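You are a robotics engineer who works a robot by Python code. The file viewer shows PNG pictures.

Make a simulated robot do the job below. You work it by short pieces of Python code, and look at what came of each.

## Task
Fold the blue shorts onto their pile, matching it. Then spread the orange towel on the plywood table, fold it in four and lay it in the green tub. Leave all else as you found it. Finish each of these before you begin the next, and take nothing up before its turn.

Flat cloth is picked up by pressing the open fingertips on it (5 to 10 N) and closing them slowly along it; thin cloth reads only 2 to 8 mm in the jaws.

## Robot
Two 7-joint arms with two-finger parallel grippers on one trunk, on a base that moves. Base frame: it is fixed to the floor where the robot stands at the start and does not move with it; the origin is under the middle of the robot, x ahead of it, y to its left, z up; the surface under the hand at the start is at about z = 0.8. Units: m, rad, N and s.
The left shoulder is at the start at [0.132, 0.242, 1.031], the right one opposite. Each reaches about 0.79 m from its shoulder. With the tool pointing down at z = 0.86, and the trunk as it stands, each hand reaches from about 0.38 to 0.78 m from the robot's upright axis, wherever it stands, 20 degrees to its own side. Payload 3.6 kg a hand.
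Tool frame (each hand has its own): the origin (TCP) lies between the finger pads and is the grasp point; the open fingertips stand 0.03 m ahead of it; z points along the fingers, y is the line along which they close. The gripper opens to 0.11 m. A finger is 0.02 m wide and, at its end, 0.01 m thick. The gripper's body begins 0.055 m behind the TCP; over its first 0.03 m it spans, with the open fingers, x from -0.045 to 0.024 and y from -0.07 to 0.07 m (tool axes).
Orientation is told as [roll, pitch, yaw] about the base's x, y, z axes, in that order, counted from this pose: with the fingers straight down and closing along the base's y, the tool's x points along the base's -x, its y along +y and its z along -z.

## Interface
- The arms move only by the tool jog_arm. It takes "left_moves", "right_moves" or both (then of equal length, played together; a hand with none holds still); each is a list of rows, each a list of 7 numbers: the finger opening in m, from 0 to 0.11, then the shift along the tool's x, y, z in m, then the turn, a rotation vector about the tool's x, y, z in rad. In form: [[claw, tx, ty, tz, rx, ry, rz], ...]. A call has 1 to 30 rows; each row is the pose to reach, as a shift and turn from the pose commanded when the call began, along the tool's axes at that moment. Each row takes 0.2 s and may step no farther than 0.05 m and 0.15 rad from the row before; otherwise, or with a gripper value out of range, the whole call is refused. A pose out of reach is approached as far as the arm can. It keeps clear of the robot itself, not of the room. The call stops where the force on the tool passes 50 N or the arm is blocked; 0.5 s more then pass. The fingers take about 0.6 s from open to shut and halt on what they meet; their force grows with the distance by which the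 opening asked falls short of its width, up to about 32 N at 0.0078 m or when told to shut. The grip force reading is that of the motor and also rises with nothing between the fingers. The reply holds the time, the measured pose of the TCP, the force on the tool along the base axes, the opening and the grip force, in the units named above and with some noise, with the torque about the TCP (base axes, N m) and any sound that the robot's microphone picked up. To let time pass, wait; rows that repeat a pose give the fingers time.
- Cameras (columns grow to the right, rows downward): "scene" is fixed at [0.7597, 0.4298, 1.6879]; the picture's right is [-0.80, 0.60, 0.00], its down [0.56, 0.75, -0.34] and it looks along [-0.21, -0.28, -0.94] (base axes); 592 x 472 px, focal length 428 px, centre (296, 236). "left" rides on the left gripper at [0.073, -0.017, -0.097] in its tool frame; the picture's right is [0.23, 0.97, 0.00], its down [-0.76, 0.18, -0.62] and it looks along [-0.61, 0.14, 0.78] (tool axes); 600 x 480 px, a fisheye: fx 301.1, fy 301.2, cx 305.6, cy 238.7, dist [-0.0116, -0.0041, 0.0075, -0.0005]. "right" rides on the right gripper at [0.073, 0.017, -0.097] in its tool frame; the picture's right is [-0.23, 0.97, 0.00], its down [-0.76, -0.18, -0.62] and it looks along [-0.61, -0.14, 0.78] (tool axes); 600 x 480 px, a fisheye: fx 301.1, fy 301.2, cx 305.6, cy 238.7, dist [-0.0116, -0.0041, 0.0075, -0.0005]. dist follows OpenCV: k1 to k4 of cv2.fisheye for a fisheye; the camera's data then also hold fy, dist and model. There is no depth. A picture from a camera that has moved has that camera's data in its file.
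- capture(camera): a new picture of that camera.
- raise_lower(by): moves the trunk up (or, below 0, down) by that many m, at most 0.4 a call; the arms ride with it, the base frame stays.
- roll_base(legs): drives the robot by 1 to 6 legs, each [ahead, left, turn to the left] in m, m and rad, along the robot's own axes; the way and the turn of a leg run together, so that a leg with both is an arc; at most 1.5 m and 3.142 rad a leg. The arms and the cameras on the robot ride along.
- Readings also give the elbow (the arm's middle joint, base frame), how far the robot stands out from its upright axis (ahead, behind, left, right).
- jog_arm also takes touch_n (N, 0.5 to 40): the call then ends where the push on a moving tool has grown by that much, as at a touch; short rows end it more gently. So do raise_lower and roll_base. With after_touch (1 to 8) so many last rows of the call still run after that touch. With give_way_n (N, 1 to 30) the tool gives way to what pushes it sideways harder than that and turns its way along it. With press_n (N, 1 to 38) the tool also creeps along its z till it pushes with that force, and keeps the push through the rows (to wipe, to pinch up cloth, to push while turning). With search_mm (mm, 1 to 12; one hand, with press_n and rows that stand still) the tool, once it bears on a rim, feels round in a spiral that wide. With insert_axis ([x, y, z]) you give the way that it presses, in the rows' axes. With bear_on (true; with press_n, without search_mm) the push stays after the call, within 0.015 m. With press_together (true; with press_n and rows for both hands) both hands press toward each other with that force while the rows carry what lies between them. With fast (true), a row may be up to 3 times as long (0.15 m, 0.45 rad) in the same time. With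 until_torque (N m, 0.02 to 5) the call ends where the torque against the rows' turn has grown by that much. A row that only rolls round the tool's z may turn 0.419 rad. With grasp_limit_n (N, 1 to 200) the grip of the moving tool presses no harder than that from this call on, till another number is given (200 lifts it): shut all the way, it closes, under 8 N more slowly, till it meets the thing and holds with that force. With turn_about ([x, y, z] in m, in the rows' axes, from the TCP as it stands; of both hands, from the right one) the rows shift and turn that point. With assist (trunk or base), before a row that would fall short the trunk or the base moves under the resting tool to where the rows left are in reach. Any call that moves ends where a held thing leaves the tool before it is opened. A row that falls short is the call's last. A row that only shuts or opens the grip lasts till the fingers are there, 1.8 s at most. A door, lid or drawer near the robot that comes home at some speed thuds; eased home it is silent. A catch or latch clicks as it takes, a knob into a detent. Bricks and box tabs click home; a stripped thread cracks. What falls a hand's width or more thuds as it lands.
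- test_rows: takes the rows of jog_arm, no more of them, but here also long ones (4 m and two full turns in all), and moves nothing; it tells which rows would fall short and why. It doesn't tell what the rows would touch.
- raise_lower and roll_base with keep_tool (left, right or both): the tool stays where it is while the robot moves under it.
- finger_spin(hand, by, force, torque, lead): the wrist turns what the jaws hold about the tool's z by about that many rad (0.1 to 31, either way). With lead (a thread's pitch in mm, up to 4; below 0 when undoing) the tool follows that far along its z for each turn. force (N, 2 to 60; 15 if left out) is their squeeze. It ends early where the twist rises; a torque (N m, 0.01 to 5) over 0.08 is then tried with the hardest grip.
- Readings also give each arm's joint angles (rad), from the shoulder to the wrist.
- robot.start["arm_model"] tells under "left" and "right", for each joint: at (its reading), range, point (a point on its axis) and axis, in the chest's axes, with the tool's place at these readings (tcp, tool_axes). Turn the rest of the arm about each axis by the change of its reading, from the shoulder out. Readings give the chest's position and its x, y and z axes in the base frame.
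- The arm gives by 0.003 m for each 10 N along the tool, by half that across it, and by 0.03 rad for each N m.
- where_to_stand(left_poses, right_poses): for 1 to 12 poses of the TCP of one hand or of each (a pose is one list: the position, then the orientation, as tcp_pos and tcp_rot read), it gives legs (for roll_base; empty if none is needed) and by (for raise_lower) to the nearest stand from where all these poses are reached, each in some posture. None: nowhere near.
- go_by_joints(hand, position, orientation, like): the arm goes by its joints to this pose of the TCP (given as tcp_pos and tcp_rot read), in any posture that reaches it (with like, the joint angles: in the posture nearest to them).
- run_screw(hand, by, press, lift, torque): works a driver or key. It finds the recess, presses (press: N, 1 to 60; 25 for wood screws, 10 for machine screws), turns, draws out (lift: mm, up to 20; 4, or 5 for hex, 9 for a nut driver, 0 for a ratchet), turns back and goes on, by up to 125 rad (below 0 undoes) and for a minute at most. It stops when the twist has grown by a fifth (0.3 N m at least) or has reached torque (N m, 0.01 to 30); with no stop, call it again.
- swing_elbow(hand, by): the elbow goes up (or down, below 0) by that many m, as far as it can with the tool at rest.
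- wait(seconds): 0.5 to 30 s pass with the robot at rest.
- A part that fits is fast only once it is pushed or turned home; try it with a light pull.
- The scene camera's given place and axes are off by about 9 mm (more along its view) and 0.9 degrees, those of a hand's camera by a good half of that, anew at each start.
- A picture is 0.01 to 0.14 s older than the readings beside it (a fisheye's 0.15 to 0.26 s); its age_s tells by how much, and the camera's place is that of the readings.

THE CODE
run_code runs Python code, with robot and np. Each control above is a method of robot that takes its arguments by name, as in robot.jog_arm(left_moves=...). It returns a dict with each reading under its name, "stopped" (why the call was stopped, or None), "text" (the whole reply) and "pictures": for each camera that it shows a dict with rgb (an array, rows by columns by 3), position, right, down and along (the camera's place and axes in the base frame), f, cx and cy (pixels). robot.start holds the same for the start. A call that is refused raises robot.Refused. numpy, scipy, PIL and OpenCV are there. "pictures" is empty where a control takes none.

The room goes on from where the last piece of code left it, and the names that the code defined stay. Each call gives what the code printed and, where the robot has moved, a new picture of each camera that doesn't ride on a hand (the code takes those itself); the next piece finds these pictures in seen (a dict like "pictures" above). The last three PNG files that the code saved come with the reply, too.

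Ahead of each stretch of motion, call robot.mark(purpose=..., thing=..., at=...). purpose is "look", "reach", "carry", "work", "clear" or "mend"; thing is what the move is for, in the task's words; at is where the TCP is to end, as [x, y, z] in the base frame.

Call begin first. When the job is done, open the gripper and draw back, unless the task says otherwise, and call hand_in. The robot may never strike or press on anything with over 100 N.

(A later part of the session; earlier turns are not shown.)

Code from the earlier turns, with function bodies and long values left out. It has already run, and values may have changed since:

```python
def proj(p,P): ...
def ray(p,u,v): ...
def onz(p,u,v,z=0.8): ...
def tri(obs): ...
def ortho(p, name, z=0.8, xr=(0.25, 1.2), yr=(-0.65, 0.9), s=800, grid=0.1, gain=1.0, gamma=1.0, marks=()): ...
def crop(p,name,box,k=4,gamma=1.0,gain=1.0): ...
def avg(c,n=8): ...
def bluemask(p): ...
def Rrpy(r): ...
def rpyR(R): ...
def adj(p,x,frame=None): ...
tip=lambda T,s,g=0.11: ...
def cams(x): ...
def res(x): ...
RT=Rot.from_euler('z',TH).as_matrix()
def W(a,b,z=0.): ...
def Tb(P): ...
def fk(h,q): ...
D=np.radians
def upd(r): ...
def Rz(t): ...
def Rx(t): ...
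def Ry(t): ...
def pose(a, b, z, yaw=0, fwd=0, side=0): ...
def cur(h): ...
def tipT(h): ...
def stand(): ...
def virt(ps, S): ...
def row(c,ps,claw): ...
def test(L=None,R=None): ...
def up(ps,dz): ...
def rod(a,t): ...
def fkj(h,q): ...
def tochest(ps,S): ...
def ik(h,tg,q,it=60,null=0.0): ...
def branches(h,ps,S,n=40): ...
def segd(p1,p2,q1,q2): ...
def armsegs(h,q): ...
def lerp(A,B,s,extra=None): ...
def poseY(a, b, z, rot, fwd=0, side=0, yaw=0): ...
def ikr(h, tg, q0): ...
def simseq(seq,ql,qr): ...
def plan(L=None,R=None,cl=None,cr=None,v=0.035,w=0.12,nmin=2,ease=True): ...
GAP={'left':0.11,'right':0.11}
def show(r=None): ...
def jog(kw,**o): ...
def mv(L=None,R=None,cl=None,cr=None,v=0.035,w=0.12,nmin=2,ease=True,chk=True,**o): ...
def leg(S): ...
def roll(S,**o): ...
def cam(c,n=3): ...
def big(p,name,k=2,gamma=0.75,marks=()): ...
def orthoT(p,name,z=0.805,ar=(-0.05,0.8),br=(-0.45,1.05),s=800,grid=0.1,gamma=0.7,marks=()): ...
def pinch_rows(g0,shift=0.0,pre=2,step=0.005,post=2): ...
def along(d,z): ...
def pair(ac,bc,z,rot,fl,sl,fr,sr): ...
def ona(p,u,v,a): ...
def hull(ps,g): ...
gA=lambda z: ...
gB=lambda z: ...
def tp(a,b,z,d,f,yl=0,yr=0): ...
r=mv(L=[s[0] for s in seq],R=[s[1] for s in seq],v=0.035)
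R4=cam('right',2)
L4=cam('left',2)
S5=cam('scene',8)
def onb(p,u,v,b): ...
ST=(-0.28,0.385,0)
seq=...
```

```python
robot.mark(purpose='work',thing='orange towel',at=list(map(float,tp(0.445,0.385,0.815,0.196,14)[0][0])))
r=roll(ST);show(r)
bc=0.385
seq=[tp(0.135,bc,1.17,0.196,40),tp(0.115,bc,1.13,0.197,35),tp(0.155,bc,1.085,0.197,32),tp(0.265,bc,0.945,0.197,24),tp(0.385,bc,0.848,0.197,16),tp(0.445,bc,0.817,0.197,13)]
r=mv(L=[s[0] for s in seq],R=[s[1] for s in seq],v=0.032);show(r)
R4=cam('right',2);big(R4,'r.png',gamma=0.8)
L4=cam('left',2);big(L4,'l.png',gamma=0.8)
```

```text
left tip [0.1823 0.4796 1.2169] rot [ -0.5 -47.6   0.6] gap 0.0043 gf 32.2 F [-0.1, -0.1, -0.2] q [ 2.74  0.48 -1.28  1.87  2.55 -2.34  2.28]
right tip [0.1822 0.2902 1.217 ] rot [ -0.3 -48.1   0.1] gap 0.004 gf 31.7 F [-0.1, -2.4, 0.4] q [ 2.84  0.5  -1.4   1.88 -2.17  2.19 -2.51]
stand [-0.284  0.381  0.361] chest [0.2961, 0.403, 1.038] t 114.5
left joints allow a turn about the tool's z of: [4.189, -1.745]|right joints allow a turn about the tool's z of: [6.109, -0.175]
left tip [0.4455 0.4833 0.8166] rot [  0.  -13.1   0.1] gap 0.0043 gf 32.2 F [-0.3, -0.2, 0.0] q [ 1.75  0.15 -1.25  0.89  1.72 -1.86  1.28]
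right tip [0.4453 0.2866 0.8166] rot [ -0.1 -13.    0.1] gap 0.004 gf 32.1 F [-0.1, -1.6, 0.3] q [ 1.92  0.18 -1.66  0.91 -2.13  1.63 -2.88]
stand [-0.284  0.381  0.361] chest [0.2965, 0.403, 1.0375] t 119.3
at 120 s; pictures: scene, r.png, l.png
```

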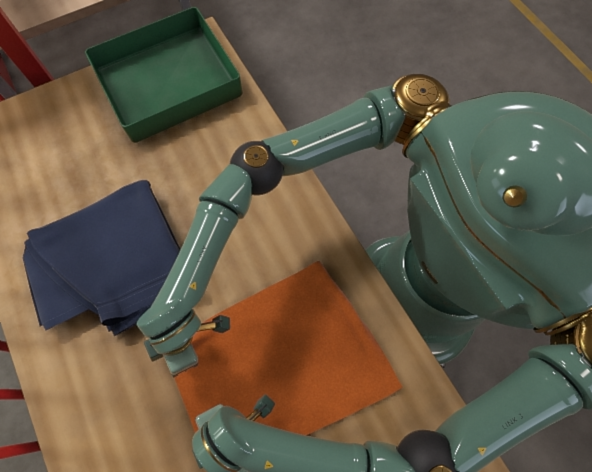

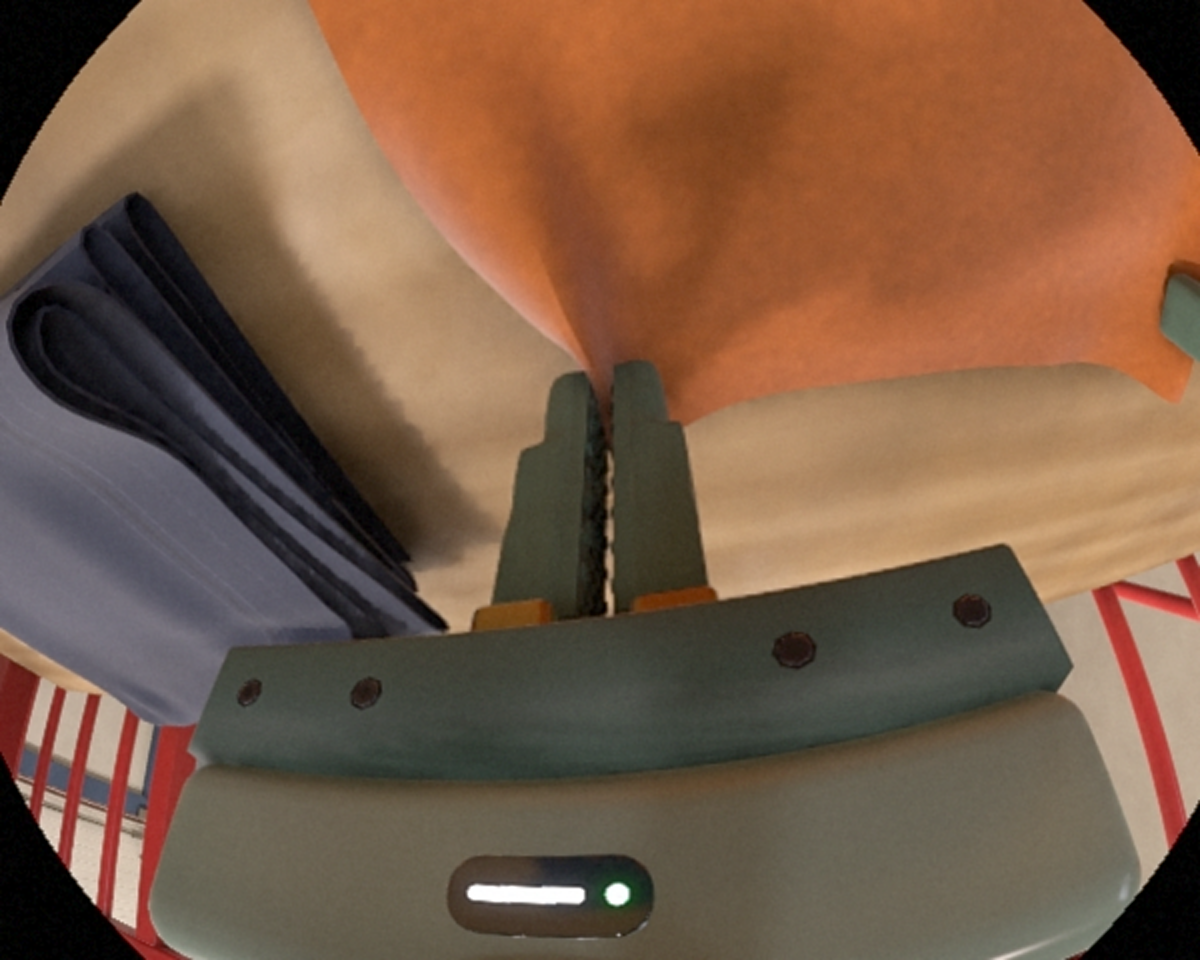

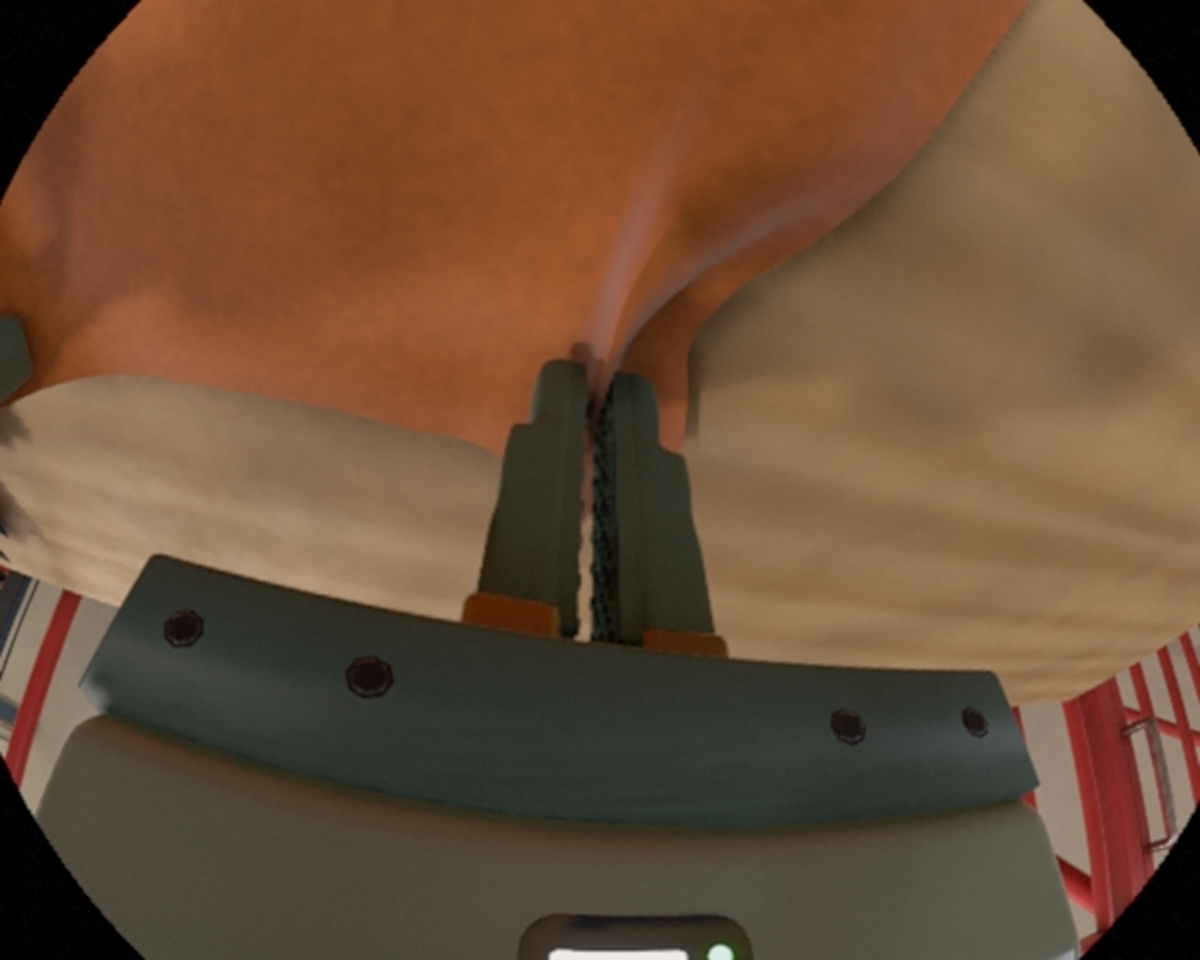

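```python
robot.mark(purpose='clear',thing='orange towel',at=list(map(float,poseY(0.31,0.515,0.90,-90)[0])))
zl=[[0.016,0,0.005,0.003,0,0,0],[0.032,0,0.012,0.003,0,0,0],[0.045,0,0.019,0.002,0,0,0]]
zr=[[q[0],q[1],-q[2],q[3],0,0,0] for q in zl]
Lw=[pose(0.443,0.503,0.835,fwd=13),poseY(0.42,0.508,0.885,-20,fwd=8),poseY(0.35,0.513,0.91,-65,fwd=2),poseY(0.31,0.515,0.90,-90)]
Rw=[pose(0.443,0.267,0.835,fwd=13),poseY(0.42,0.263,0.885,-20,fwd=8),poseY(0.35,0.257,0.91,-65,fwd=2),poseY(0.31,0.255,0.90,-90)]
GAP['left']=GAP['right']=0.045
kw=plan(Lw,Rw,v=0.035,w=0.135)
kw['left_moves']=zl+[q for q in kw['left_moves'][2:]];kw['right_moves']=zr+[q for q in kw['right_moves'][2:]]
print(np.round(kw['left_moves'],3)[:7])
tx=robot.test_rows(**kw)['text'];print(tx)
if 'every row' in tx: r=jog(kw);show(r)
S5=cam('scene',8);orthoT(S5,'o_s.png',z=0.805,ar=(0.08,0.53),br=(0.17,0.6),s=2200,grid=0.05,gamma=0.8)
R4=cam('right',2);big(R4,'r.png',gamma=0.8)
L4=cam('left',2);big(L4,'l.png',gamma=0.8)
```

```text
[[ 0.016  0.     0.005  0.003  0.     0.     0.   ]
 [ 0.032  0.     0.012  0.003  0.     0.     0.   ]
 [ 0.045  0.     0.019  0.002  0.     0.     0.   ]
 [ 0.045 -0.     0.024 -0.043  0.019  0.029  0.091]
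 [ 0.045  0.003  0.025 -0.06   0.044  0.063  0.222]
 [ 0.045  0.006  0.026 -0.072  0.065  0.089  0.347]
 [ 0.045  0.011  0.027 -0.081  0.079  0.105  0.453]]
every row is in reach
left joints allow a turn about the tool's z of: [3.665, -3.491]|right joints allow a turn about the tool's z of: [4.538, -1.745]
left tip [0.3108 0.5159 0.9013] rot [  0.1   0.1 -90.2] gap 0.0453 gf 0.1 F [-0.1, -1.2, -1.7] q [ 1.85  0.43 -1.22  1.47  2.44 -2.44  0.38]
right tip [0.3097 0.2547 0.9005] rot [  0.    0.3 -90.1] gap 0.045 gf 0.1 F [-0.1, 0.2, 0.0] q [ 2.01  0.48 -1.47  1.49 -2.22  2.15 -1.29]
stand [-0.284  0.381  0.361] chest [0.2965, 0.403, 1.0378] t 123.7
at 124 s; pictures: scene, o_s.png, r.png, l.png
```

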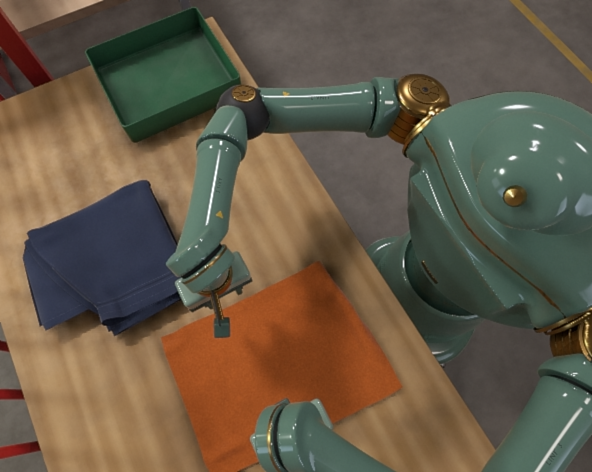

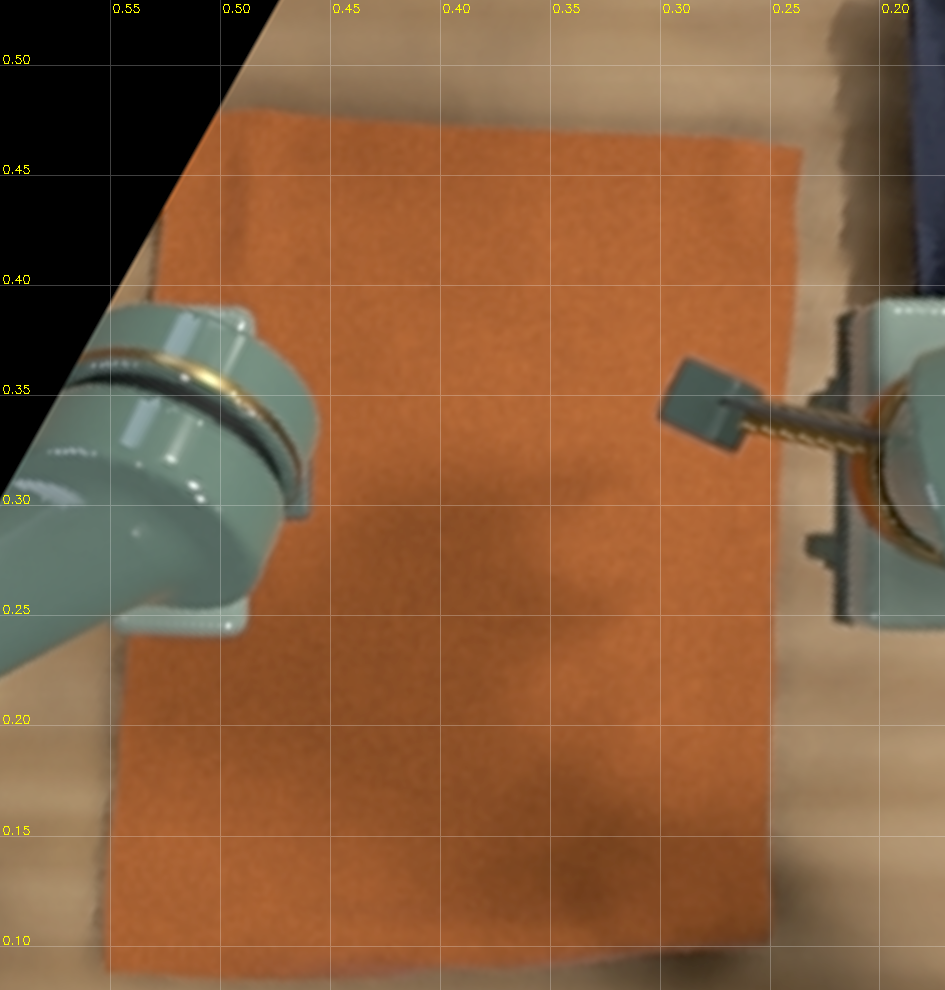

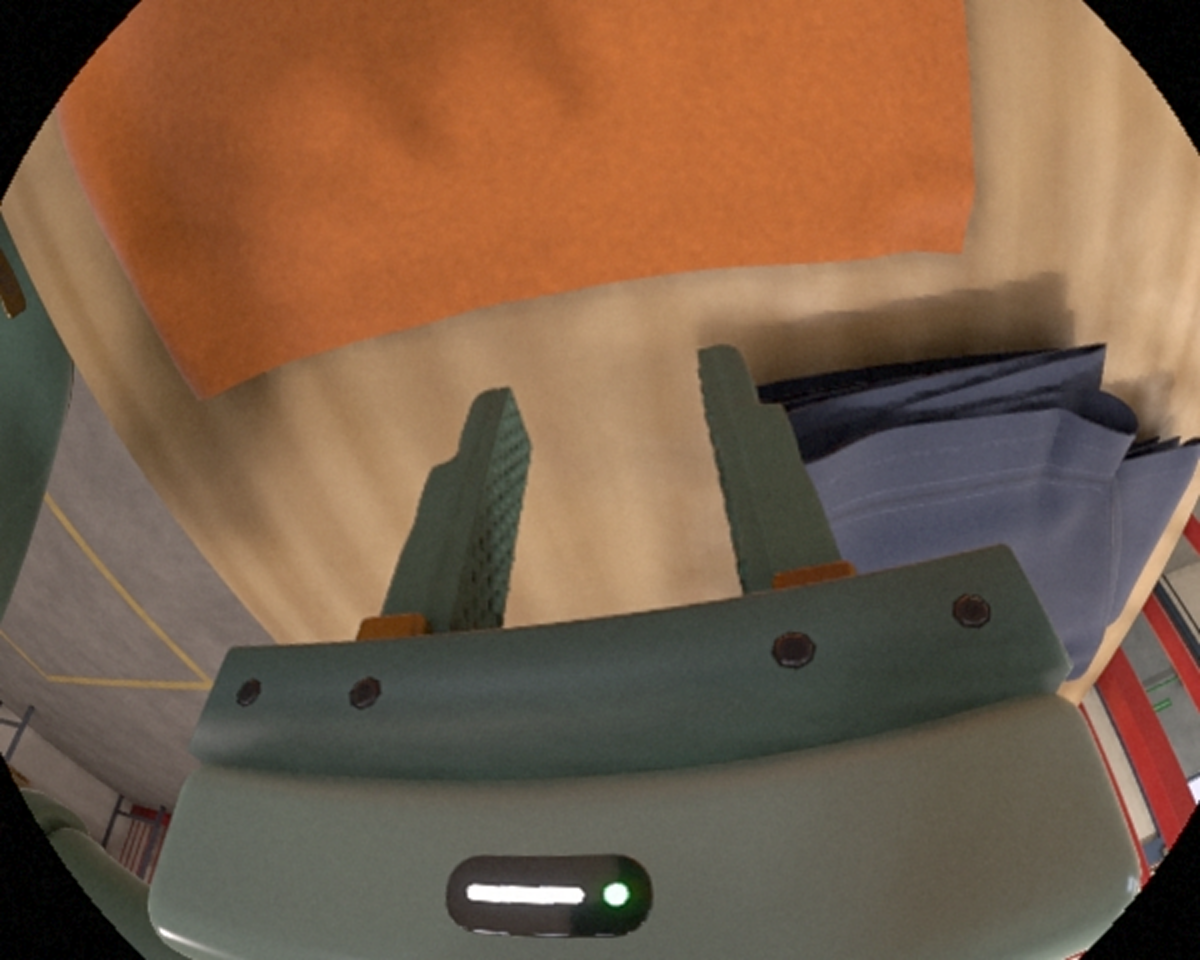

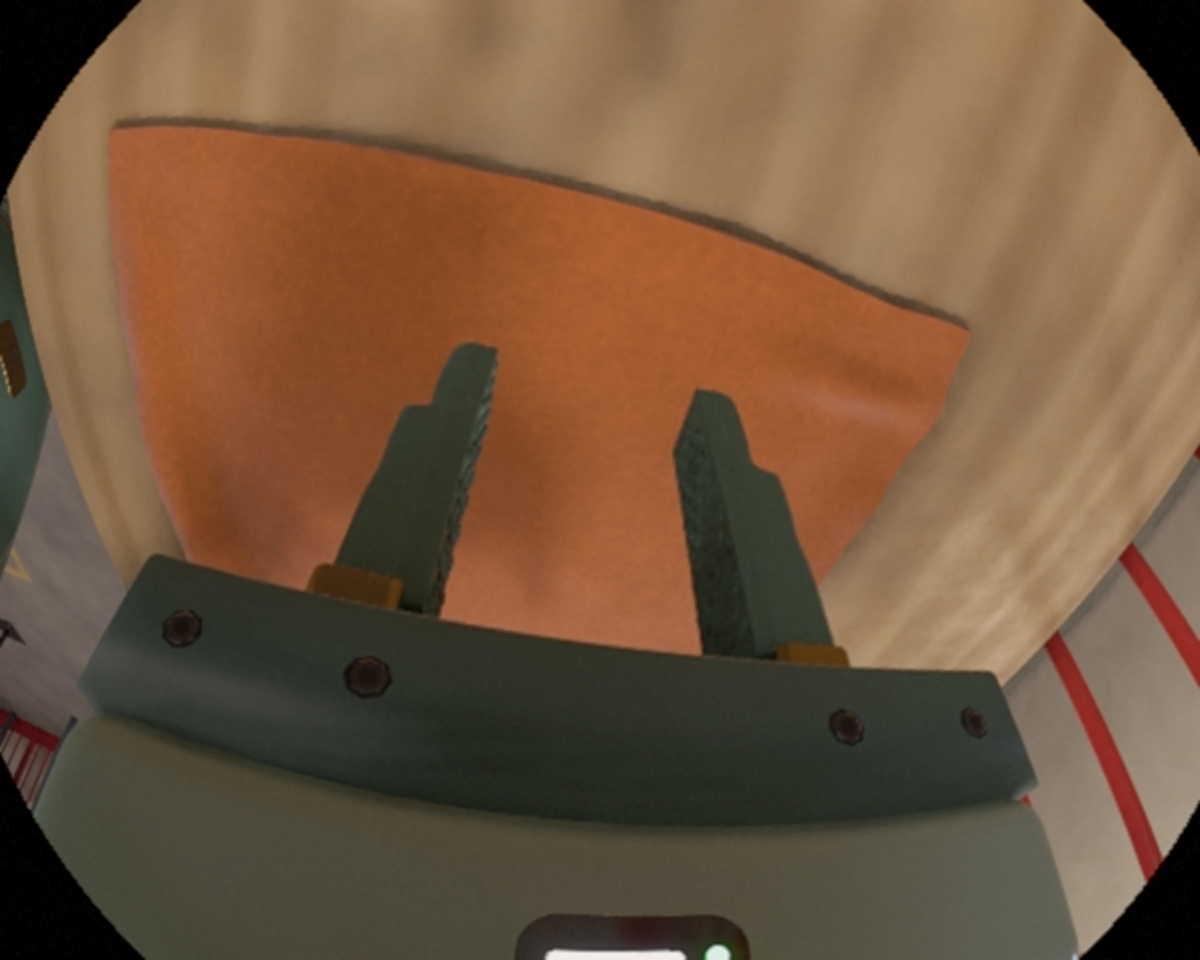

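```python
S5=cam('scene',16);R5=cam('right',10);L5=cam('left',10)
crop(S5,'c1.png',(280,245,420,410),7,gamma=0.7)
crop(R5,'c2.png',(0,30,190,230),5,gamma=0.7)
crop(L5,'c3.png',(20,40,170,300),4,gamma=0.7)
for nm,o in [('near right',[(R5,101.5,199.5),(S5,319,261.5)]),('near left',[(L5,55,64),(S5,400.5,387)]),('far right',[(R5,481,126),(S5,161.5,338.5)])]:
    X,e=tri(o);print(nm,Tb(X).round(4),e)
print('far left',Tb(onz(L5,485,165,0.806)))
```

```text
near right [0.1039 0.2563 0.8162] [array([0.2, 0.4]), array([0.1, 0.2])]
near left [0.0896 0.5561 0.8042] [array([1.8, 5.1]), array([2.2, 1.9])]
far right [0.4634 0.2372 0.7962] [array([-0.2,  0.6]), array([0. , 0.3])]
far left [0.47626332 0.5387083  0.806     ]
at 124 s; pictures: c1.png, c2.png, c3.png
```

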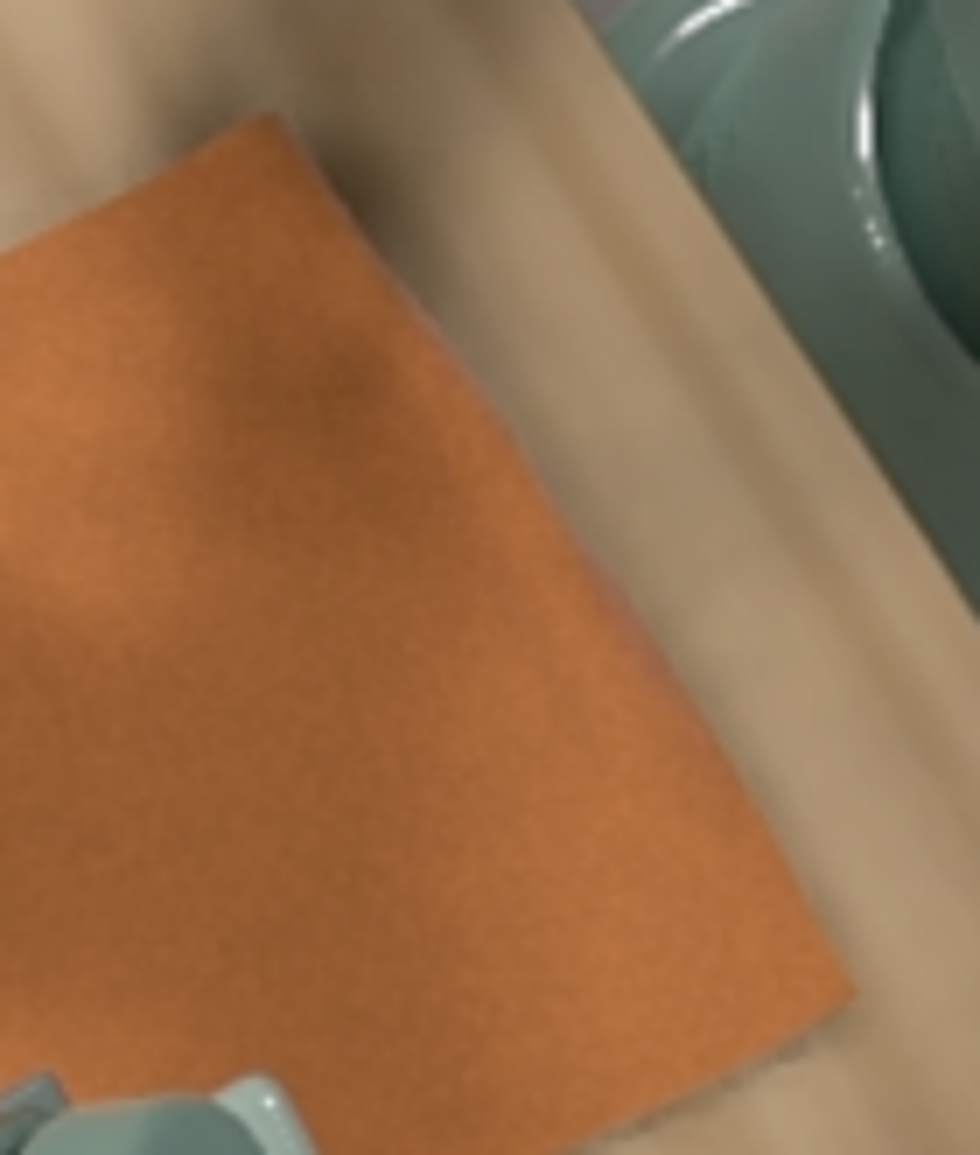

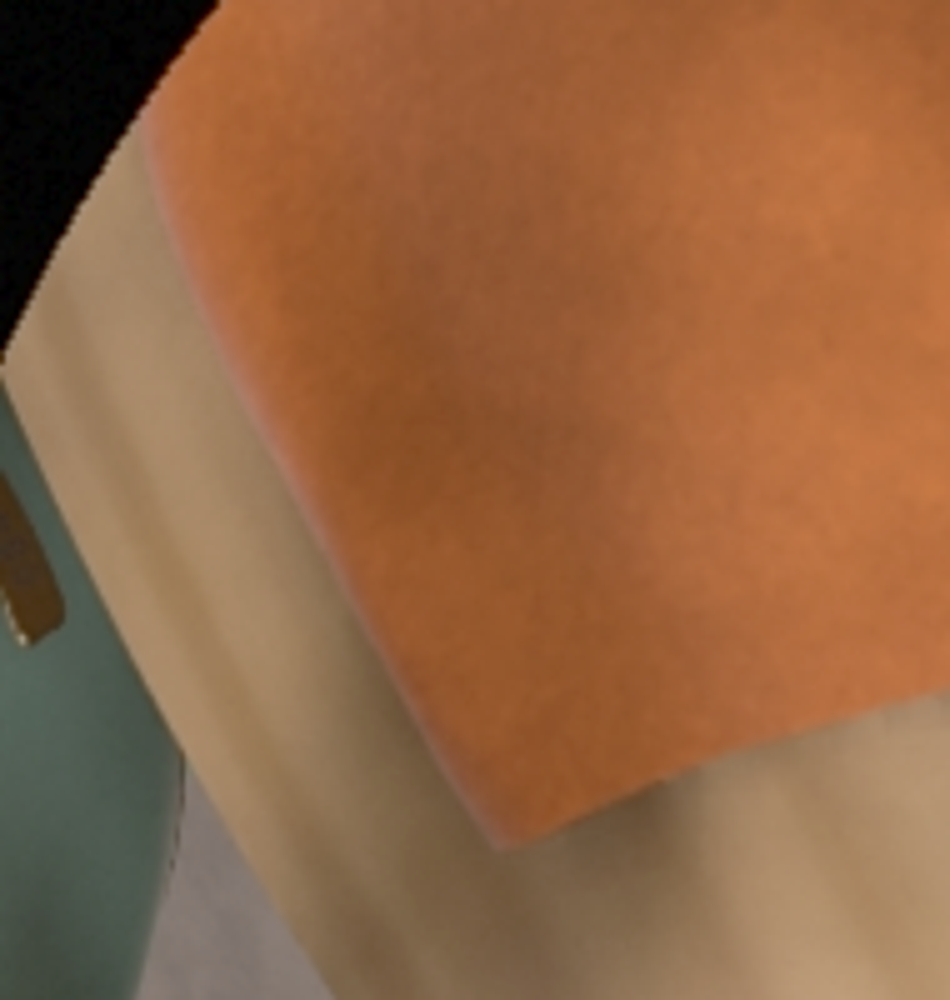

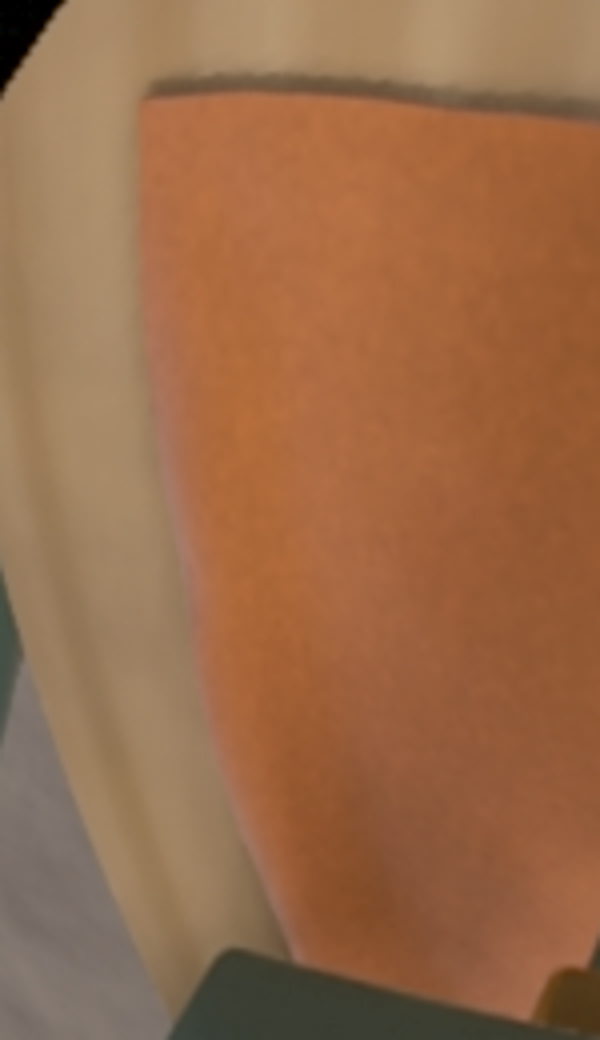

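```python
robot.mark(purpose='mend',thing='orange towel',at=list(map(float,poseY(0.445,0.49,0.81,-90,side=16)[0])))
Lw=[poseY(0.37,0.495,0.86,-90,side=12),poseY(0.383,0.49,0.818,-90,side=16)]
Rw=[poseY(0.37,0.27,0.86,-90,side=12),poseY(0.383,0.275,0.814,-90,side=16)]
r=mv(L=Lw,R=Rw,cl=[0.02,0.012],cr=[0.02,0.012],v=0.03);show(r)
def slide(h,d,n,pre):
    v=cur(h)[1].T@(RT@np.array(d));return [[GAP[h],0,0,0,0,0,0]]*pre+[[GAP[h]]+list(map(float,v*(i+1)/n))+[0,0,0] for i in range(n)]
kw=dict(left_moves=slide('left',(0.06,0,0),7,4),right_moves=slide('right',(0.06,0,0),7,4))
print(robot.test_rows(**kw)['text'])
r=jog(kw,press_n=4);show(r)
S5=cam('scene',8);orthoT(S5,'o_s.png',z=0.805,ar=(0.08,0.58),br=(0.17,0.6),s=2000,grid=0.05,gamma=0.8)
R4=cam('right',2);big(R4,'r.png',gamma=0.8)
```

```text
left joints allow a turn about the tool's z of: [2.967, -2.967]|right joints allow a turn about the tool's z of: [4.363, -2.094]
left tip [0.3825 0.4892 0.8171] rot [ 15.6   0.  -90.1] gap 0.0124 gf 0.0 F [-0.3, -1.6, -1.8] q [ 1.55  0.3  -1.04  1.41  1.7  -2.17  0.07]
right tip [0.3835 0.2755 0.8138] rot [ 15.9  -0.1 -90.1] gap 0.0121 gf 0.0 F [-0.4, 0.1, 0.1] q [ 1.82  0.41 -1.48  1.43 -2.44  1.78 -1.1 ]
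stand [-0.284  0.381  0.361] chest [0.2963, 0.4031, 1.0379] t 125.2
every row is in reach
left joints allow a turn about the tool's z of: [2.618, -3.316]|right joints allow a turn about the tool's z of: [4.538, -1.745]
left tip [0.445  0.4891 0.8078] rot [ 15.5  -0.1 -90.2] gap 0.0124 gf 0.1 F [-1.2, -1.1, 0.7] q [ 1.61  0.14 -1.    0.99  1.51 -1.98 -0.27]
right tip [0.4442 0.2753 0.8059] rot [ 15.8  -0.1 -90.1] gap 0.0121 gf 0.1 F [-0.8, -0.1, 0.4] q [ 1.82  0.25 -1.48  1.03 -2.38  1.68 -1.29]
stand [-0.284  0.381  0.361] chest [0.2959, 0.4031, 1.0379] t 127.9
at 128 s; pictures: scene, o_s.png, r.png
```

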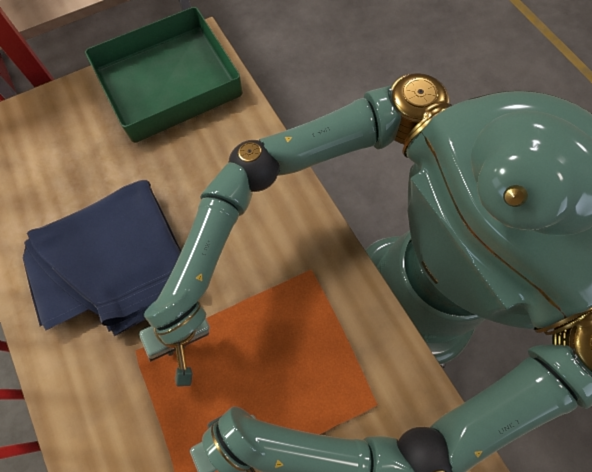

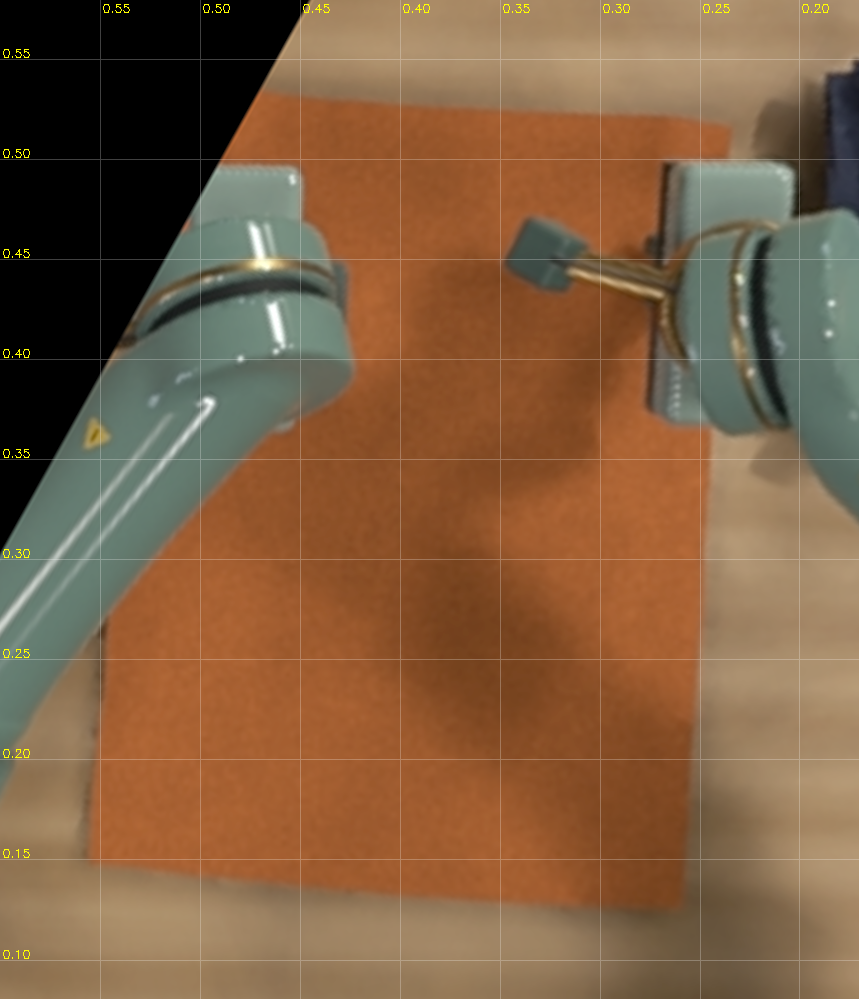

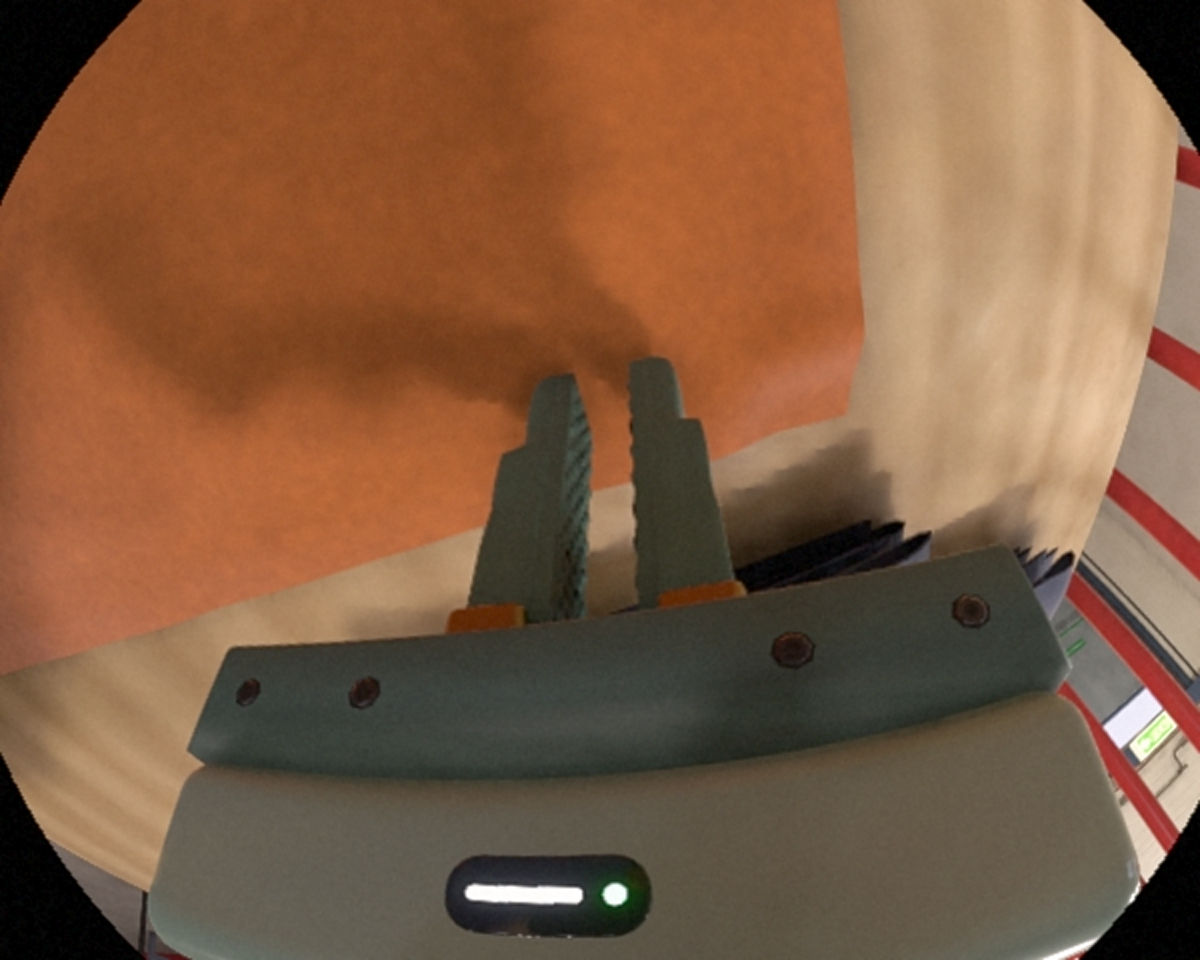

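```python
RO=-93.7
robot.mark(purpose='reach',thing='orange towel',at=list(map(float,poseY(0.342,0.5225,0.806,RO)[0])))
Lw=[poseY(0.441,0.49,0.835,-90,side=15),poseY(0.39,0.508,0.875,-92,side=7),poseY(0.342,0.5225,0.865,RO)]
Rw=[poseY(0.441,0.275,0.835,-90,side=15),poseY(0.38,0.271,0.875,-92,side=7),poseY(0.3227,0.2685,0.865,RO)]
r=mv(L=Lw,R=Rw,cl=[0.012,0.03,0.042],cr=[0.012,0.03,0.042],v=0.022);show(r)
S5=cam('scene',10);R5=cam('right',4);L5=cam('left',4)
kwo=dict(z=0.805,ar=(0.08,0.58),br=(0.17,0.6),s=1800,grid=0.05,gamma=0.8,marks=[(0.342,0.5225),(0.3227,0.2685)])
orthoT(S5,'o_s.png',**kwo);orthoT(R5,'o_r.png',**kwo);orthoT(L5,'o_l.png',**kwo)
```

```text
left joints allow a turn about the tool's z of: [3.491, -3.665]|right joints allow a turn about the tool's z of: [4.538, -1.92]
left tip [0.3417 0.5228 0.8622] rot [  0.5   0.  -93.5] gap 0.0422 gf 0.1 F [0.1, -1.6, -2.0] q [ 1.72  0.38 -1.12  1.34  2.26 -2.44  0.19]
right tip [0.3237 0.2685 0.8649] rot [  0.2  -0.2 -93.9] gap 0.0418 gf 0.1 F [0.0, 0.4, 0.0] q [ 1.96  0.42 -1.52  1.42 -2.21  2.05 -1.18]
stand [-0.284  0.381  0.361] chest [0.2964, 0.4032, 1.0378] t 130.2
at 130 s; pictures: scene, o_s.png, o_r.png, o_l.png
```

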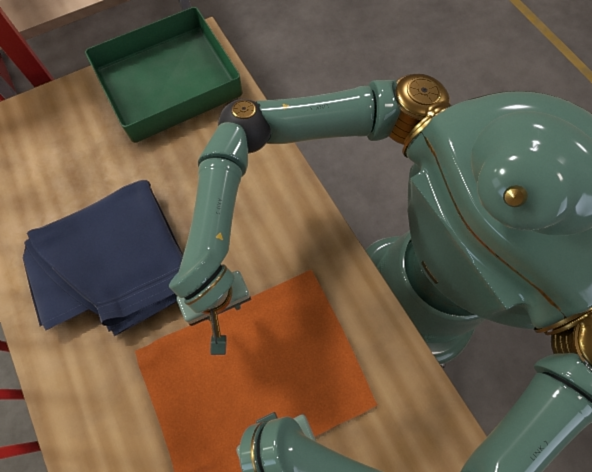

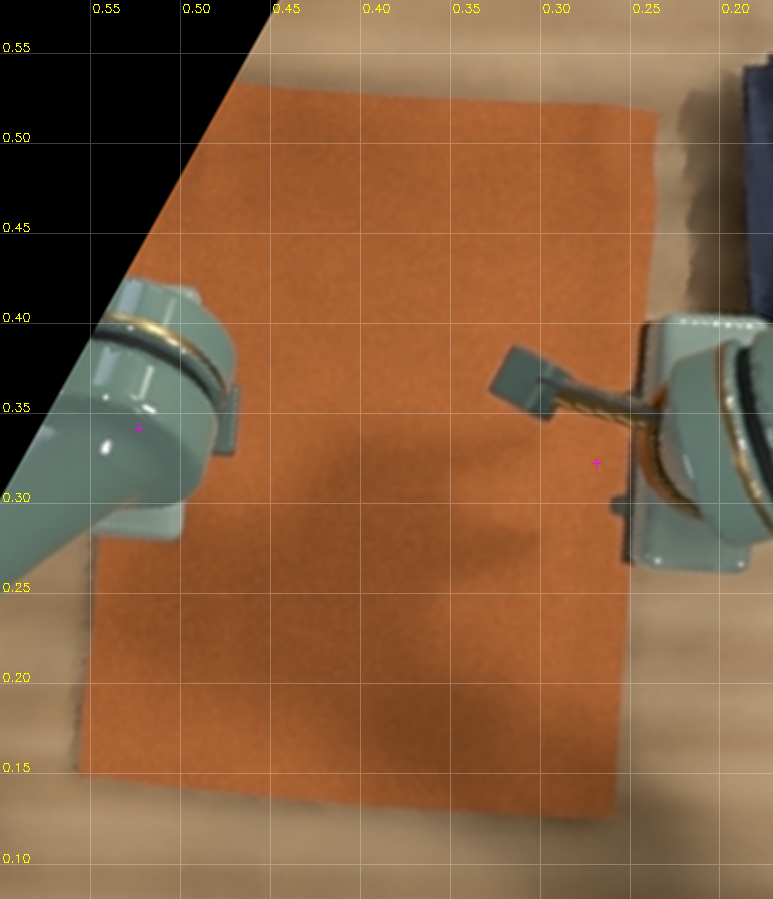

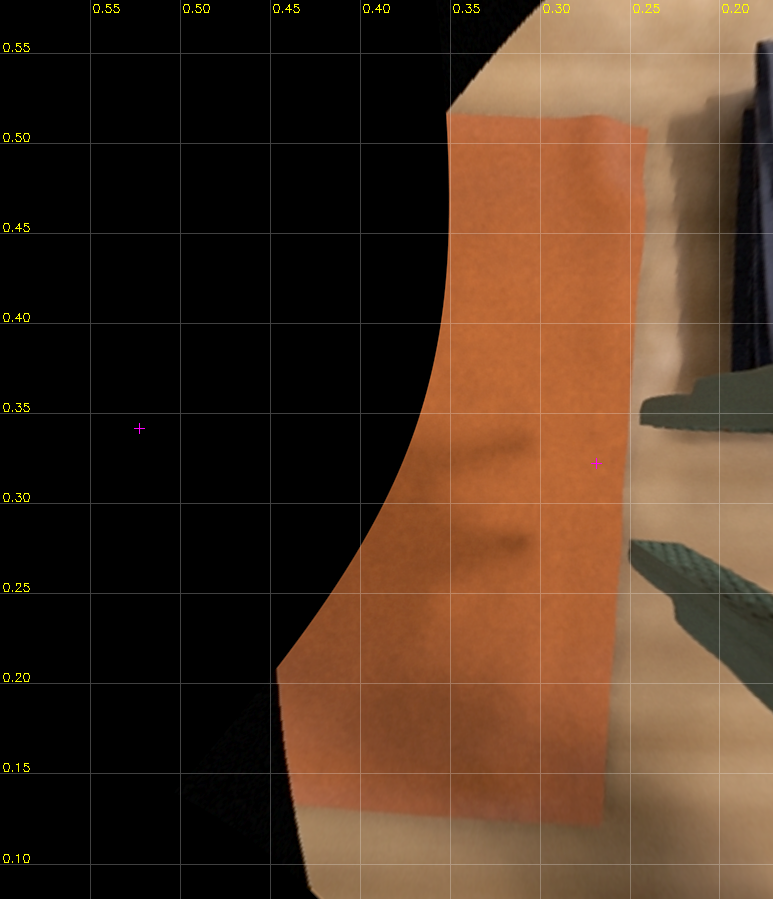

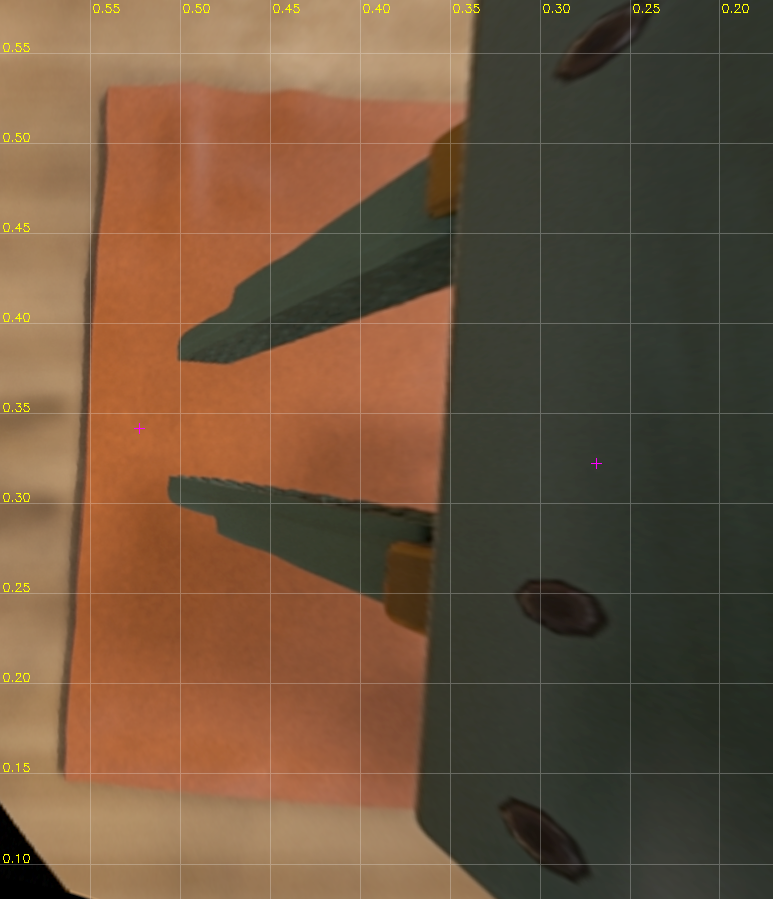

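```python
DT=0.2535
def tw(a,b,z,rot,side,d=None,fl=0,fr=0):
    u=np.array([np.cos(D(rot)),np.sin(D(rot))])*(DT if d is None else d)/2
    return poseY(a-u[0],b-u[1],z,rot,fl,side),poseY(a+u[0],b+u[1],z,rot,fr,side)
g=(poseY(0.340,0.526,0.813,RO),poseY(0.317,0.273,0.810,RO))
F1=[tw(0.333,0.399,0.87,-94,5),tw(0.365,0.398,0.96,-92,28),tw(0.42,0.397,1.01,-90,46)]
F2=[tw(0.395,0.397,0.982,-90,47),tw(0.325,0.397,0.93,-90,45),tw(0.245,0.397,0.858,-90,41),tw(0.20,0.397,0.821,-90,38)]
F3=[tw(0.18,0.397,0.835,-90,32),tw(0.175,0.397,0.89,-90,15)]
seq=[g]+F1+F2+F3
tx=test([s[0] for s in seq],[s[1] for s in seq]);print(tx)
if 'every row' in tx:
    r=mv(L=[g[0]],R=[g[1]],v=0.025)
    z=[[0.042,0,0,0,0,0,0]]*6
    r=jog(dict(left_moves=z,right_moves=z),press_n=7,bear_on=True);show(r)
    z=[[g_,0,0,0,0,0,0] for g_ in (0.042,0.036,0.030,0.024,0.018,0.012,0.0)]
    r=jog(dict(left_moves=z,right_moves=z),press_n=7);show(r)
R4=cam('right',2);big(R4,'r.png',gamma=0.8)
L4=cam('left',2);big(L4,'l.png',gamma=0.8)
```

```text
every row is in reach
left joints allow a turn about the tool's z of: [3.316, -3.665]|right joints allow a turn about the tool's z of: [4.363, -1.92]
left joints allow a turn about the tool's z of: [3.316, -3.665]|right joints allow a turn about the tool's z of: [4.363, -1.92]
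left tip [0.3403 0.526  0.8042] rot [  0.    0.  -93.5] gap 0.0422 gf 0.0 F [1.4, -2.4, 7.6] q [ 1.58  0.38 -1.08  1.36  2.08 -2.36  0.1 ]
right tip [0.3164 0.2732 0.8013] rot [ -0.    0.1 -93.3] gap 0.0418 gf 0.0 F [-0.5, 0.1, 7.2] q [ 1.82  0.43 -1.51  1.46 -2.27  1.96 -1.12]
stand [-0.284  0.381  0.361] chest [0.2953, 0.4032, 1.0374] t 132.8
left joints allow a turn about the tool's z of: [3.316, -3.665]|right joints allow a turn about the tool's z of: [4.363, -1.92]
left tip [0.3404 0.5259 0.8042] rot [  0.1  -0.2 -93.7] gap 0.0043 gf 32.0 F [1.7, -2.6, 6.6] q [ 1.58  0.38 -1.08  1.36  2.08 -2.35  0.09]
right tip [0.316  0.2735 0.8016] rot [  0.3   0.2 -93.3] gap 0.004 gf 32.0 F [-1.5, 0.0, 7.1] q [ 1.82  0.43 -1.5   1.47 -2.27  1.95 -1.11]
stand [-0.284  0.381  0.361] chest [0.2955, 0.403, 1.0371] t 136.0
at 136 s; pictures: scene, r.png, l.png
```

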